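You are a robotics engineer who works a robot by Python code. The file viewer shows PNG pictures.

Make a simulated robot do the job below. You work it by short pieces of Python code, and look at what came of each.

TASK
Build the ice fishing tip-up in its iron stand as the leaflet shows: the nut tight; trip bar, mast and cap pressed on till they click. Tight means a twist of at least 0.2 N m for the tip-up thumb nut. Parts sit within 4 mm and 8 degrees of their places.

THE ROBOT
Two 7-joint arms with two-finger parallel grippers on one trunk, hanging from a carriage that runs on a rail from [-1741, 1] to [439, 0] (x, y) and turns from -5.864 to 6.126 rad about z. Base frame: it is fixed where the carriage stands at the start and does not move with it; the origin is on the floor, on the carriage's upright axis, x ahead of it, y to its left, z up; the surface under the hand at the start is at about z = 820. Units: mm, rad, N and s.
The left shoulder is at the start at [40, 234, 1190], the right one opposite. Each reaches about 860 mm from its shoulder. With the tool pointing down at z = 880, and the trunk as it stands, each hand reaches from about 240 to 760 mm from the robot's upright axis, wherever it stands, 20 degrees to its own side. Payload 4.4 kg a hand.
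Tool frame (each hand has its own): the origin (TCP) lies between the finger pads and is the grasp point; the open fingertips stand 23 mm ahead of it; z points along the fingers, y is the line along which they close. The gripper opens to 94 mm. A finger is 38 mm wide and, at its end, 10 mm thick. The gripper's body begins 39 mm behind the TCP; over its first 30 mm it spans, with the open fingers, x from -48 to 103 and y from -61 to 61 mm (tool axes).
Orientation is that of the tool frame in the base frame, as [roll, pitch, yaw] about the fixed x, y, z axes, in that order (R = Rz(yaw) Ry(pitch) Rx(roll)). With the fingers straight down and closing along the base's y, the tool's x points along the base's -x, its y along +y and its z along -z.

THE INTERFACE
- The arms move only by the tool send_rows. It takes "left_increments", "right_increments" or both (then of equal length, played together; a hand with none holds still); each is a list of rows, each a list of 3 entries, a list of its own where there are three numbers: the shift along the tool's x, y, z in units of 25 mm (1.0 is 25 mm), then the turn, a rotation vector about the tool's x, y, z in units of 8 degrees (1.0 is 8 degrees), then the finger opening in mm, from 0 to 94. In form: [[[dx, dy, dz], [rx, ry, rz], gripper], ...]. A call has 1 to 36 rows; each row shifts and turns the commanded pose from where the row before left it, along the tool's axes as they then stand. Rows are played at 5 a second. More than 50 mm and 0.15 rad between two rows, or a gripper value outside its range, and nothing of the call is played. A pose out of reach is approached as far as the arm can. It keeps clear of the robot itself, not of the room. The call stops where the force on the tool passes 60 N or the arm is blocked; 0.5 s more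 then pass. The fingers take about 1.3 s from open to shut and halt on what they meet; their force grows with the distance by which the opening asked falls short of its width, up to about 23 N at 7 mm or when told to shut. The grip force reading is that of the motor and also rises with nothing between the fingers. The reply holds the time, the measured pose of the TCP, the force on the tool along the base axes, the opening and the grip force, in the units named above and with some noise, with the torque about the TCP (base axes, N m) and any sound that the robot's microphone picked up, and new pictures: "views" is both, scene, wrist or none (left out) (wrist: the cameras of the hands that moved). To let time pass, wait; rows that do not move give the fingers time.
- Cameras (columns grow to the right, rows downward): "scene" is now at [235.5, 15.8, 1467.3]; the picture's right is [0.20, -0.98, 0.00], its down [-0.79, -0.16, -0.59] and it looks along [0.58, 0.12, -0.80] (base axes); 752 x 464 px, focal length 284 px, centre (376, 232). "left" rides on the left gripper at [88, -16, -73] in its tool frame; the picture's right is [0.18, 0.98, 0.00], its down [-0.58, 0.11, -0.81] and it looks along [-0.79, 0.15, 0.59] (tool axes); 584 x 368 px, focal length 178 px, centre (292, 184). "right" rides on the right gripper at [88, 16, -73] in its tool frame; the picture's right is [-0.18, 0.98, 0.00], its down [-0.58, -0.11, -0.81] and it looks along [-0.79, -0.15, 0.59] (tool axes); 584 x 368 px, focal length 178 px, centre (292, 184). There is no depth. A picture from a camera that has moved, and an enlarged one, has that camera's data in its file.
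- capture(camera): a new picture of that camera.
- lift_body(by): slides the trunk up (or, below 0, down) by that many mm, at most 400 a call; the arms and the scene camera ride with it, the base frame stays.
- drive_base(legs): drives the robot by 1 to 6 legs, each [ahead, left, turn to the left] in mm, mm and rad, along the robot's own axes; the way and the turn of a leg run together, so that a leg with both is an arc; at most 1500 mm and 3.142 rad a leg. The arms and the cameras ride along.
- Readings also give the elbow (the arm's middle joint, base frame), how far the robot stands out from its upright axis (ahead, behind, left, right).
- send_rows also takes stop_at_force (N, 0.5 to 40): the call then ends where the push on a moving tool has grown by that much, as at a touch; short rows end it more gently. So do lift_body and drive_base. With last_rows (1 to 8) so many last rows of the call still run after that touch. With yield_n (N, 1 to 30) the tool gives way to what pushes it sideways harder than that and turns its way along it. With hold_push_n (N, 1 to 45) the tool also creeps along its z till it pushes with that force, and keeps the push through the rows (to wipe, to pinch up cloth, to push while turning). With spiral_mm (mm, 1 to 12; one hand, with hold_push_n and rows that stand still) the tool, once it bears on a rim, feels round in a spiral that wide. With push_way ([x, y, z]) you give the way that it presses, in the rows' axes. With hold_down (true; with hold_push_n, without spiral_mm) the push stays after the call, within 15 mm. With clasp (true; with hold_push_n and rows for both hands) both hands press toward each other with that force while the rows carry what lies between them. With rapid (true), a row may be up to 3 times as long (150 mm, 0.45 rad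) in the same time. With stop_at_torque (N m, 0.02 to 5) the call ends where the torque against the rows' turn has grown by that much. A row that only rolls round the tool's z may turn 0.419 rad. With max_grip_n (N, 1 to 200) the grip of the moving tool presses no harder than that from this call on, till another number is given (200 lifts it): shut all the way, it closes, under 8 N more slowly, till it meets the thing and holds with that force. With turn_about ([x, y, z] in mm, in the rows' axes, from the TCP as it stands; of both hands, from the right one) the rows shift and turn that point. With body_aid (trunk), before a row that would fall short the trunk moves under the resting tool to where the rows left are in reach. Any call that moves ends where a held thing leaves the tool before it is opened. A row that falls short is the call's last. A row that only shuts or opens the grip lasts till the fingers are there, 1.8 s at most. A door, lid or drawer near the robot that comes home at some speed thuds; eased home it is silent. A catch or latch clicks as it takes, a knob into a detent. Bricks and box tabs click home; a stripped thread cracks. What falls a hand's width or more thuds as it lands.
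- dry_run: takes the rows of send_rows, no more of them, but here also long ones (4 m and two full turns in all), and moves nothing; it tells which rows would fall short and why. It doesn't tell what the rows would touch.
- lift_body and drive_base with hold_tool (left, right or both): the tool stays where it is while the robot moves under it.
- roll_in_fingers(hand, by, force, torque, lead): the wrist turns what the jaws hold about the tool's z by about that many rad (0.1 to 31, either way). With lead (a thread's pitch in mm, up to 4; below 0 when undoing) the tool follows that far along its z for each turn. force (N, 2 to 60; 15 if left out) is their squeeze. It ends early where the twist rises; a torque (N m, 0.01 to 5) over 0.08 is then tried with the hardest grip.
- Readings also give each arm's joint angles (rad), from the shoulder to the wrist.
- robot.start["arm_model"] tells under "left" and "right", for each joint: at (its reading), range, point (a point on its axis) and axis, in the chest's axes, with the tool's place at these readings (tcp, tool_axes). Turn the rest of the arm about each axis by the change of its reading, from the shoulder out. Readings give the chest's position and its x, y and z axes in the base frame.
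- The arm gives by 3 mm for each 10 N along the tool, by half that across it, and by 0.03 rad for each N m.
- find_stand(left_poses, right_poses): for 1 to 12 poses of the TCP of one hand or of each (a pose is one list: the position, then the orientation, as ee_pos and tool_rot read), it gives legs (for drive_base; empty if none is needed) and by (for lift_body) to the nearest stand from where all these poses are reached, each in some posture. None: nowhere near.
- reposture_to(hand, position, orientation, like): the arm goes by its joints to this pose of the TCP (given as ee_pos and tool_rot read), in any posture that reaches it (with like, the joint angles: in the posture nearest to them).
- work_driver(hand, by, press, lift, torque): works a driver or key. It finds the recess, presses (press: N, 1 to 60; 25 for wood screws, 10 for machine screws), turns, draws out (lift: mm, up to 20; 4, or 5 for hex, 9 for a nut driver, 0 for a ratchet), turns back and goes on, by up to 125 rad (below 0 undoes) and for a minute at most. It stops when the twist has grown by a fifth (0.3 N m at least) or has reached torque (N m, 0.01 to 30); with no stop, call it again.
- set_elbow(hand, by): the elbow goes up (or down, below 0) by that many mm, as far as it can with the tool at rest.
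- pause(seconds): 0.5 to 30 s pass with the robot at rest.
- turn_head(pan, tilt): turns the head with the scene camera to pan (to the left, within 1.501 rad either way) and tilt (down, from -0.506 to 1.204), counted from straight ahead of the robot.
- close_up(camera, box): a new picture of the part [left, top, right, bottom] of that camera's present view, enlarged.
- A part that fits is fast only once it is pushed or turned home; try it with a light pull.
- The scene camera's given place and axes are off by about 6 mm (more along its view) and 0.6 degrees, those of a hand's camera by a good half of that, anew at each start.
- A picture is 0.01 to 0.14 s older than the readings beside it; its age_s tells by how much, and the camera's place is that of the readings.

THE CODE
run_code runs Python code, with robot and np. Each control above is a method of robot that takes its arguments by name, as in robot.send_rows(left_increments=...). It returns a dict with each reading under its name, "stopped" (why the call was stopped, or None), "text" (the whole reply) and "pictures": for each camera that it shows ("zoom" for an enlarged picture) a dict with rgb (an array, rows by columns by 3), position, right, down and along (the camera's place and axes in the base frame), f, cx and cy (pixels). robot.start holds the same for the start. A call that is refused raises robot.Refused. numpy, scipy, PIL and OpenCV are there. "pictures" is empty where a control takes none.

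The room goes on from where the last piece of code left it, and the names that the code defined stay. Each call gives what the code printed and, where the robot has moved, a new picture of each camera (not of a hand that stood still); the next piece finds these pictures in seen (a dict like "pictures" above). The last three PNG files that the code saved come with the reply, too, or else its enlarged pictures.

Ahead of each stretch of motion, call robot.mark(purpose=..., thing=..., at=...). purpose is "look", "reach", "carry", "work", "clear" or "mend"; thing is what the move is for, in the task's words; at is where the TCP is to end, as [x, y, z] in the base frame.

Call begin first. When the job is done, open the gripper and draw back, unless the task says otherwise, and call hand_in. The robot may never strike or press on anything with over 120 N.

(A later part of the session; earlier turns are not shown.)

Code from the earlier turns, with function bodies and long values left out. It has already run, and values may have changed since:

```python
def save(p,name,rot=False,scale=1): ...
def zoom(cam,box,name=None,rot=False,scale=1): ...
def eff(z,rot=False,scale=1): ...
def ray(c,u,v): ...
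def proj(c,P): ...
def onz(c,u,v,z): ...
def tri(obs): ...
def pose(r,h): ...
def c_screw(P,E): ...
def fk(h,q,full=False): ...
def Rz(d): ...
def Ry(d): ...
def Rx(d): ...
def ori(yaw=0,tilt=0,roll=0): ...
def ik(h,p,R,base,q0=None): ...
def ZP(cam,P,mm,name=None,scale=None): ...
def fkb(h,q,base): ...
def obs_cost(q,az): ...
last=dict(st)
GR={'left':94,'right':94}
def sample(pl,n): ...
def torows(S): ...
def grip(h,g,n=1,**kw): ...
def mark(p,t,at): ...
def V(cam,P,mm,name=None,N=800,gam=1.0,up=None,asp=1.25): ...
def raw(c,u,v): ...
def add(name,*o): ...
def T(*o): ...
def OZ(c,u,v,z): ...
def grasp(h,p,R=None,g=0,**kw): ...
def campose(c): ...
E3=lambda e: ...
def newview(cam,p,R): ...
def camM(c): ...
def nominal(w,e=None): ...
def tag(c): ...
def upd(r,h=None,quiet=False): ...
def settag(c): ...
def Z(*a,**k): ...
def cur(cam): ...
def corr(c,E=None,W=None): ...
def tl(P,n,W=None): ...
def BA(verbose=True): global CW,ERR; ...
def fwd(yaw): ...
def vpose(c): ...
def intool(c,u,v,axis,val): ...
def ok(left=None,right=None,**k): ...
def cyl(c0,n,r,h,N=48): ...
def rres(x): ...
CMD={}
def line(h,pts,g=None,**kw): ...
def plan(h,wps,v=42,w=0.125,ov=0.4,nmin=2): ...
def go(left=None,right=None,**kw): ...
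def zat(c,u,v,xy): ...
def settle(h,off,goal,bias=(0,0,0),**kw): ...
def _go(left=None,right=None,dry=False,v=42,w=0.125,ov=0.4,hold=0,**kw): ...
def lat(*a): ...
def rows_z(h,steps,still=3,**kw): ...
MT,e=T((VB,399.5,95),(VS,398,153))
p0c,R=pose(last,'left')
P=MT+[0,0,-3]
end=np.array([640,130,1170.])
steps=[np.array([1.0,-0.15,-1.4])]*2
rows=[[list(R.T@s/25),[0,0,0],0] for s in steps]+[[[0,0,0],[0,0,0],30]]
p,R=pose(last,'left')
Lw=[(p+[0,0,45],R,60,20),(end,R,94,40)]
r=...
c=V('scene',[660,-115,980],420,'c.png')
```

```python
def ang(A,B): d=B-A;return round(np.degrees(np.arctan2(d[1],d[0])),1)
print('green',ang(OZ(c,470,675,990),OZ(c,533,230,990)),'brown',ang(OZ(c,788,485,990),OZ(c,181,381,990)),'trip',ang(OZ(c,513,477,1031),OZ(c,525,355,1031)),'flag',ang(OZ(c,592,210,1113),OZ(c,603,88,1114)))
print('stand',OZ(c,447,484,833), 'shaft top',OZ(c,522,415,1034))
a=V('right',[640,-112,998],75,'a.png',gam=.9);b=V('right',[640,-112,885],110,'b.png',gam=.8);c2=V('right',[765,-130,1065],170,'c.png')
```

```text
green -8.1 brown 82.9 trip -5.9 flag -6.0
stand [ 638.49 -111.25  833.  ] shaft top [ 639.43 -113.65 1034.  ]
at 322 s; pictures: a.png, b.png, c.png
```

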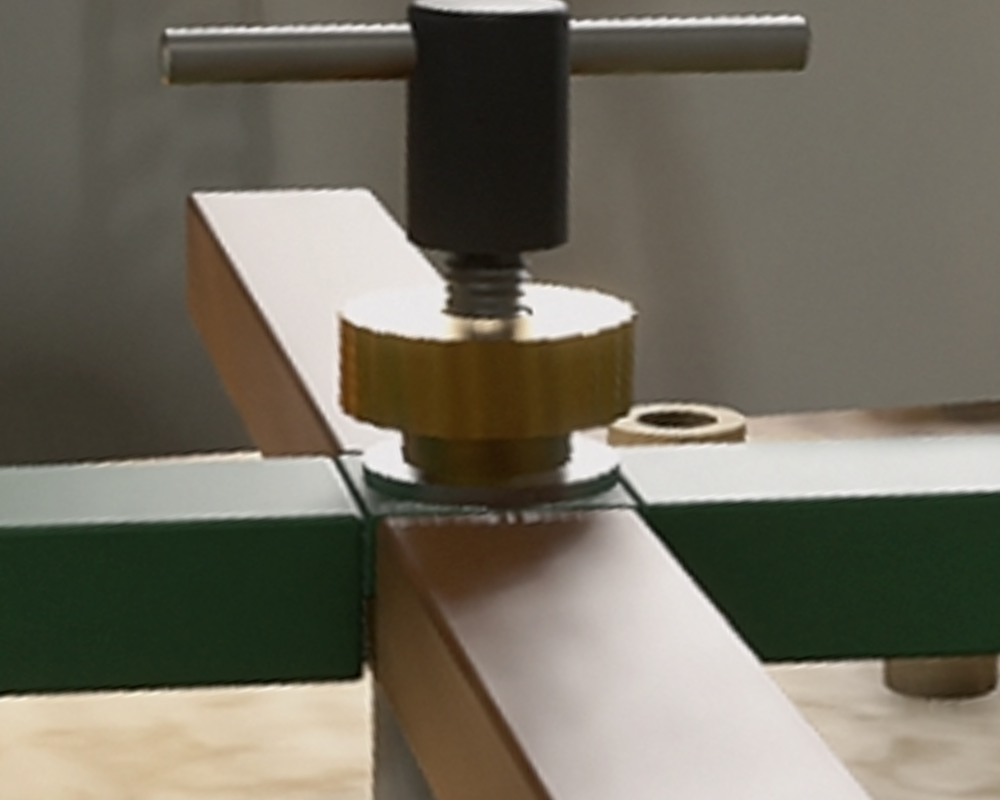

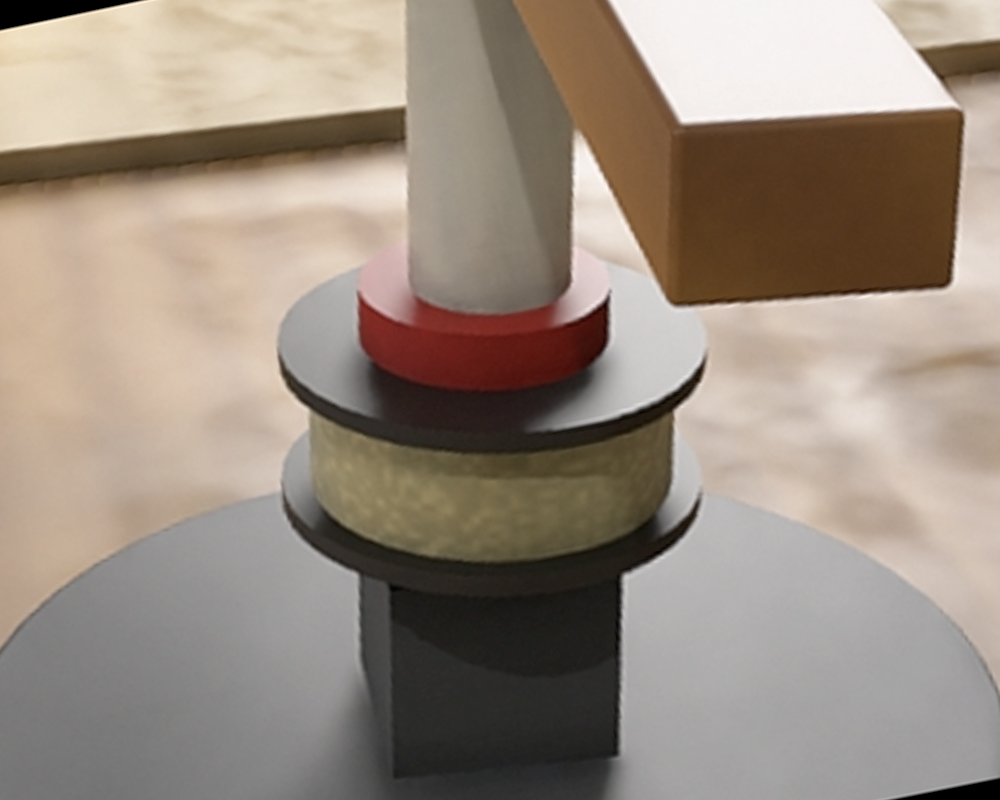

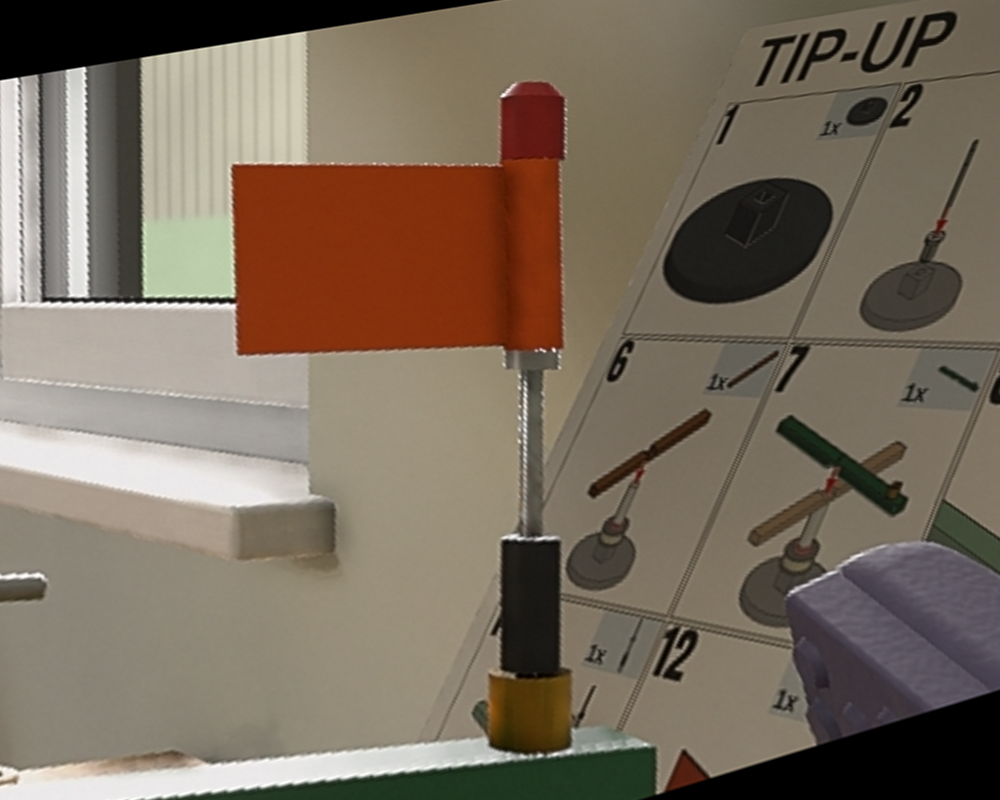

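```python
print('post face',ang(OZ(b,395,777,835),OZ(b,619,755,835)))
print('trip top',zat(a,489,6,np.array([639.4,-113.2])),'cap top',zat(c2,532,83,np.array([773.,-132.])))
print(last['left_gripper_width'],last['right_gripper_width'])
```

```text
post face -6.7
trip top [ 638.65 -112.98 1035.27] cap top [ 772.18 -131.44 1132.21]
93.9 93.8
at 322 s; pictures: none, as the robot has not moved
```

Request:
hand_in()

```text
Handed in.
```

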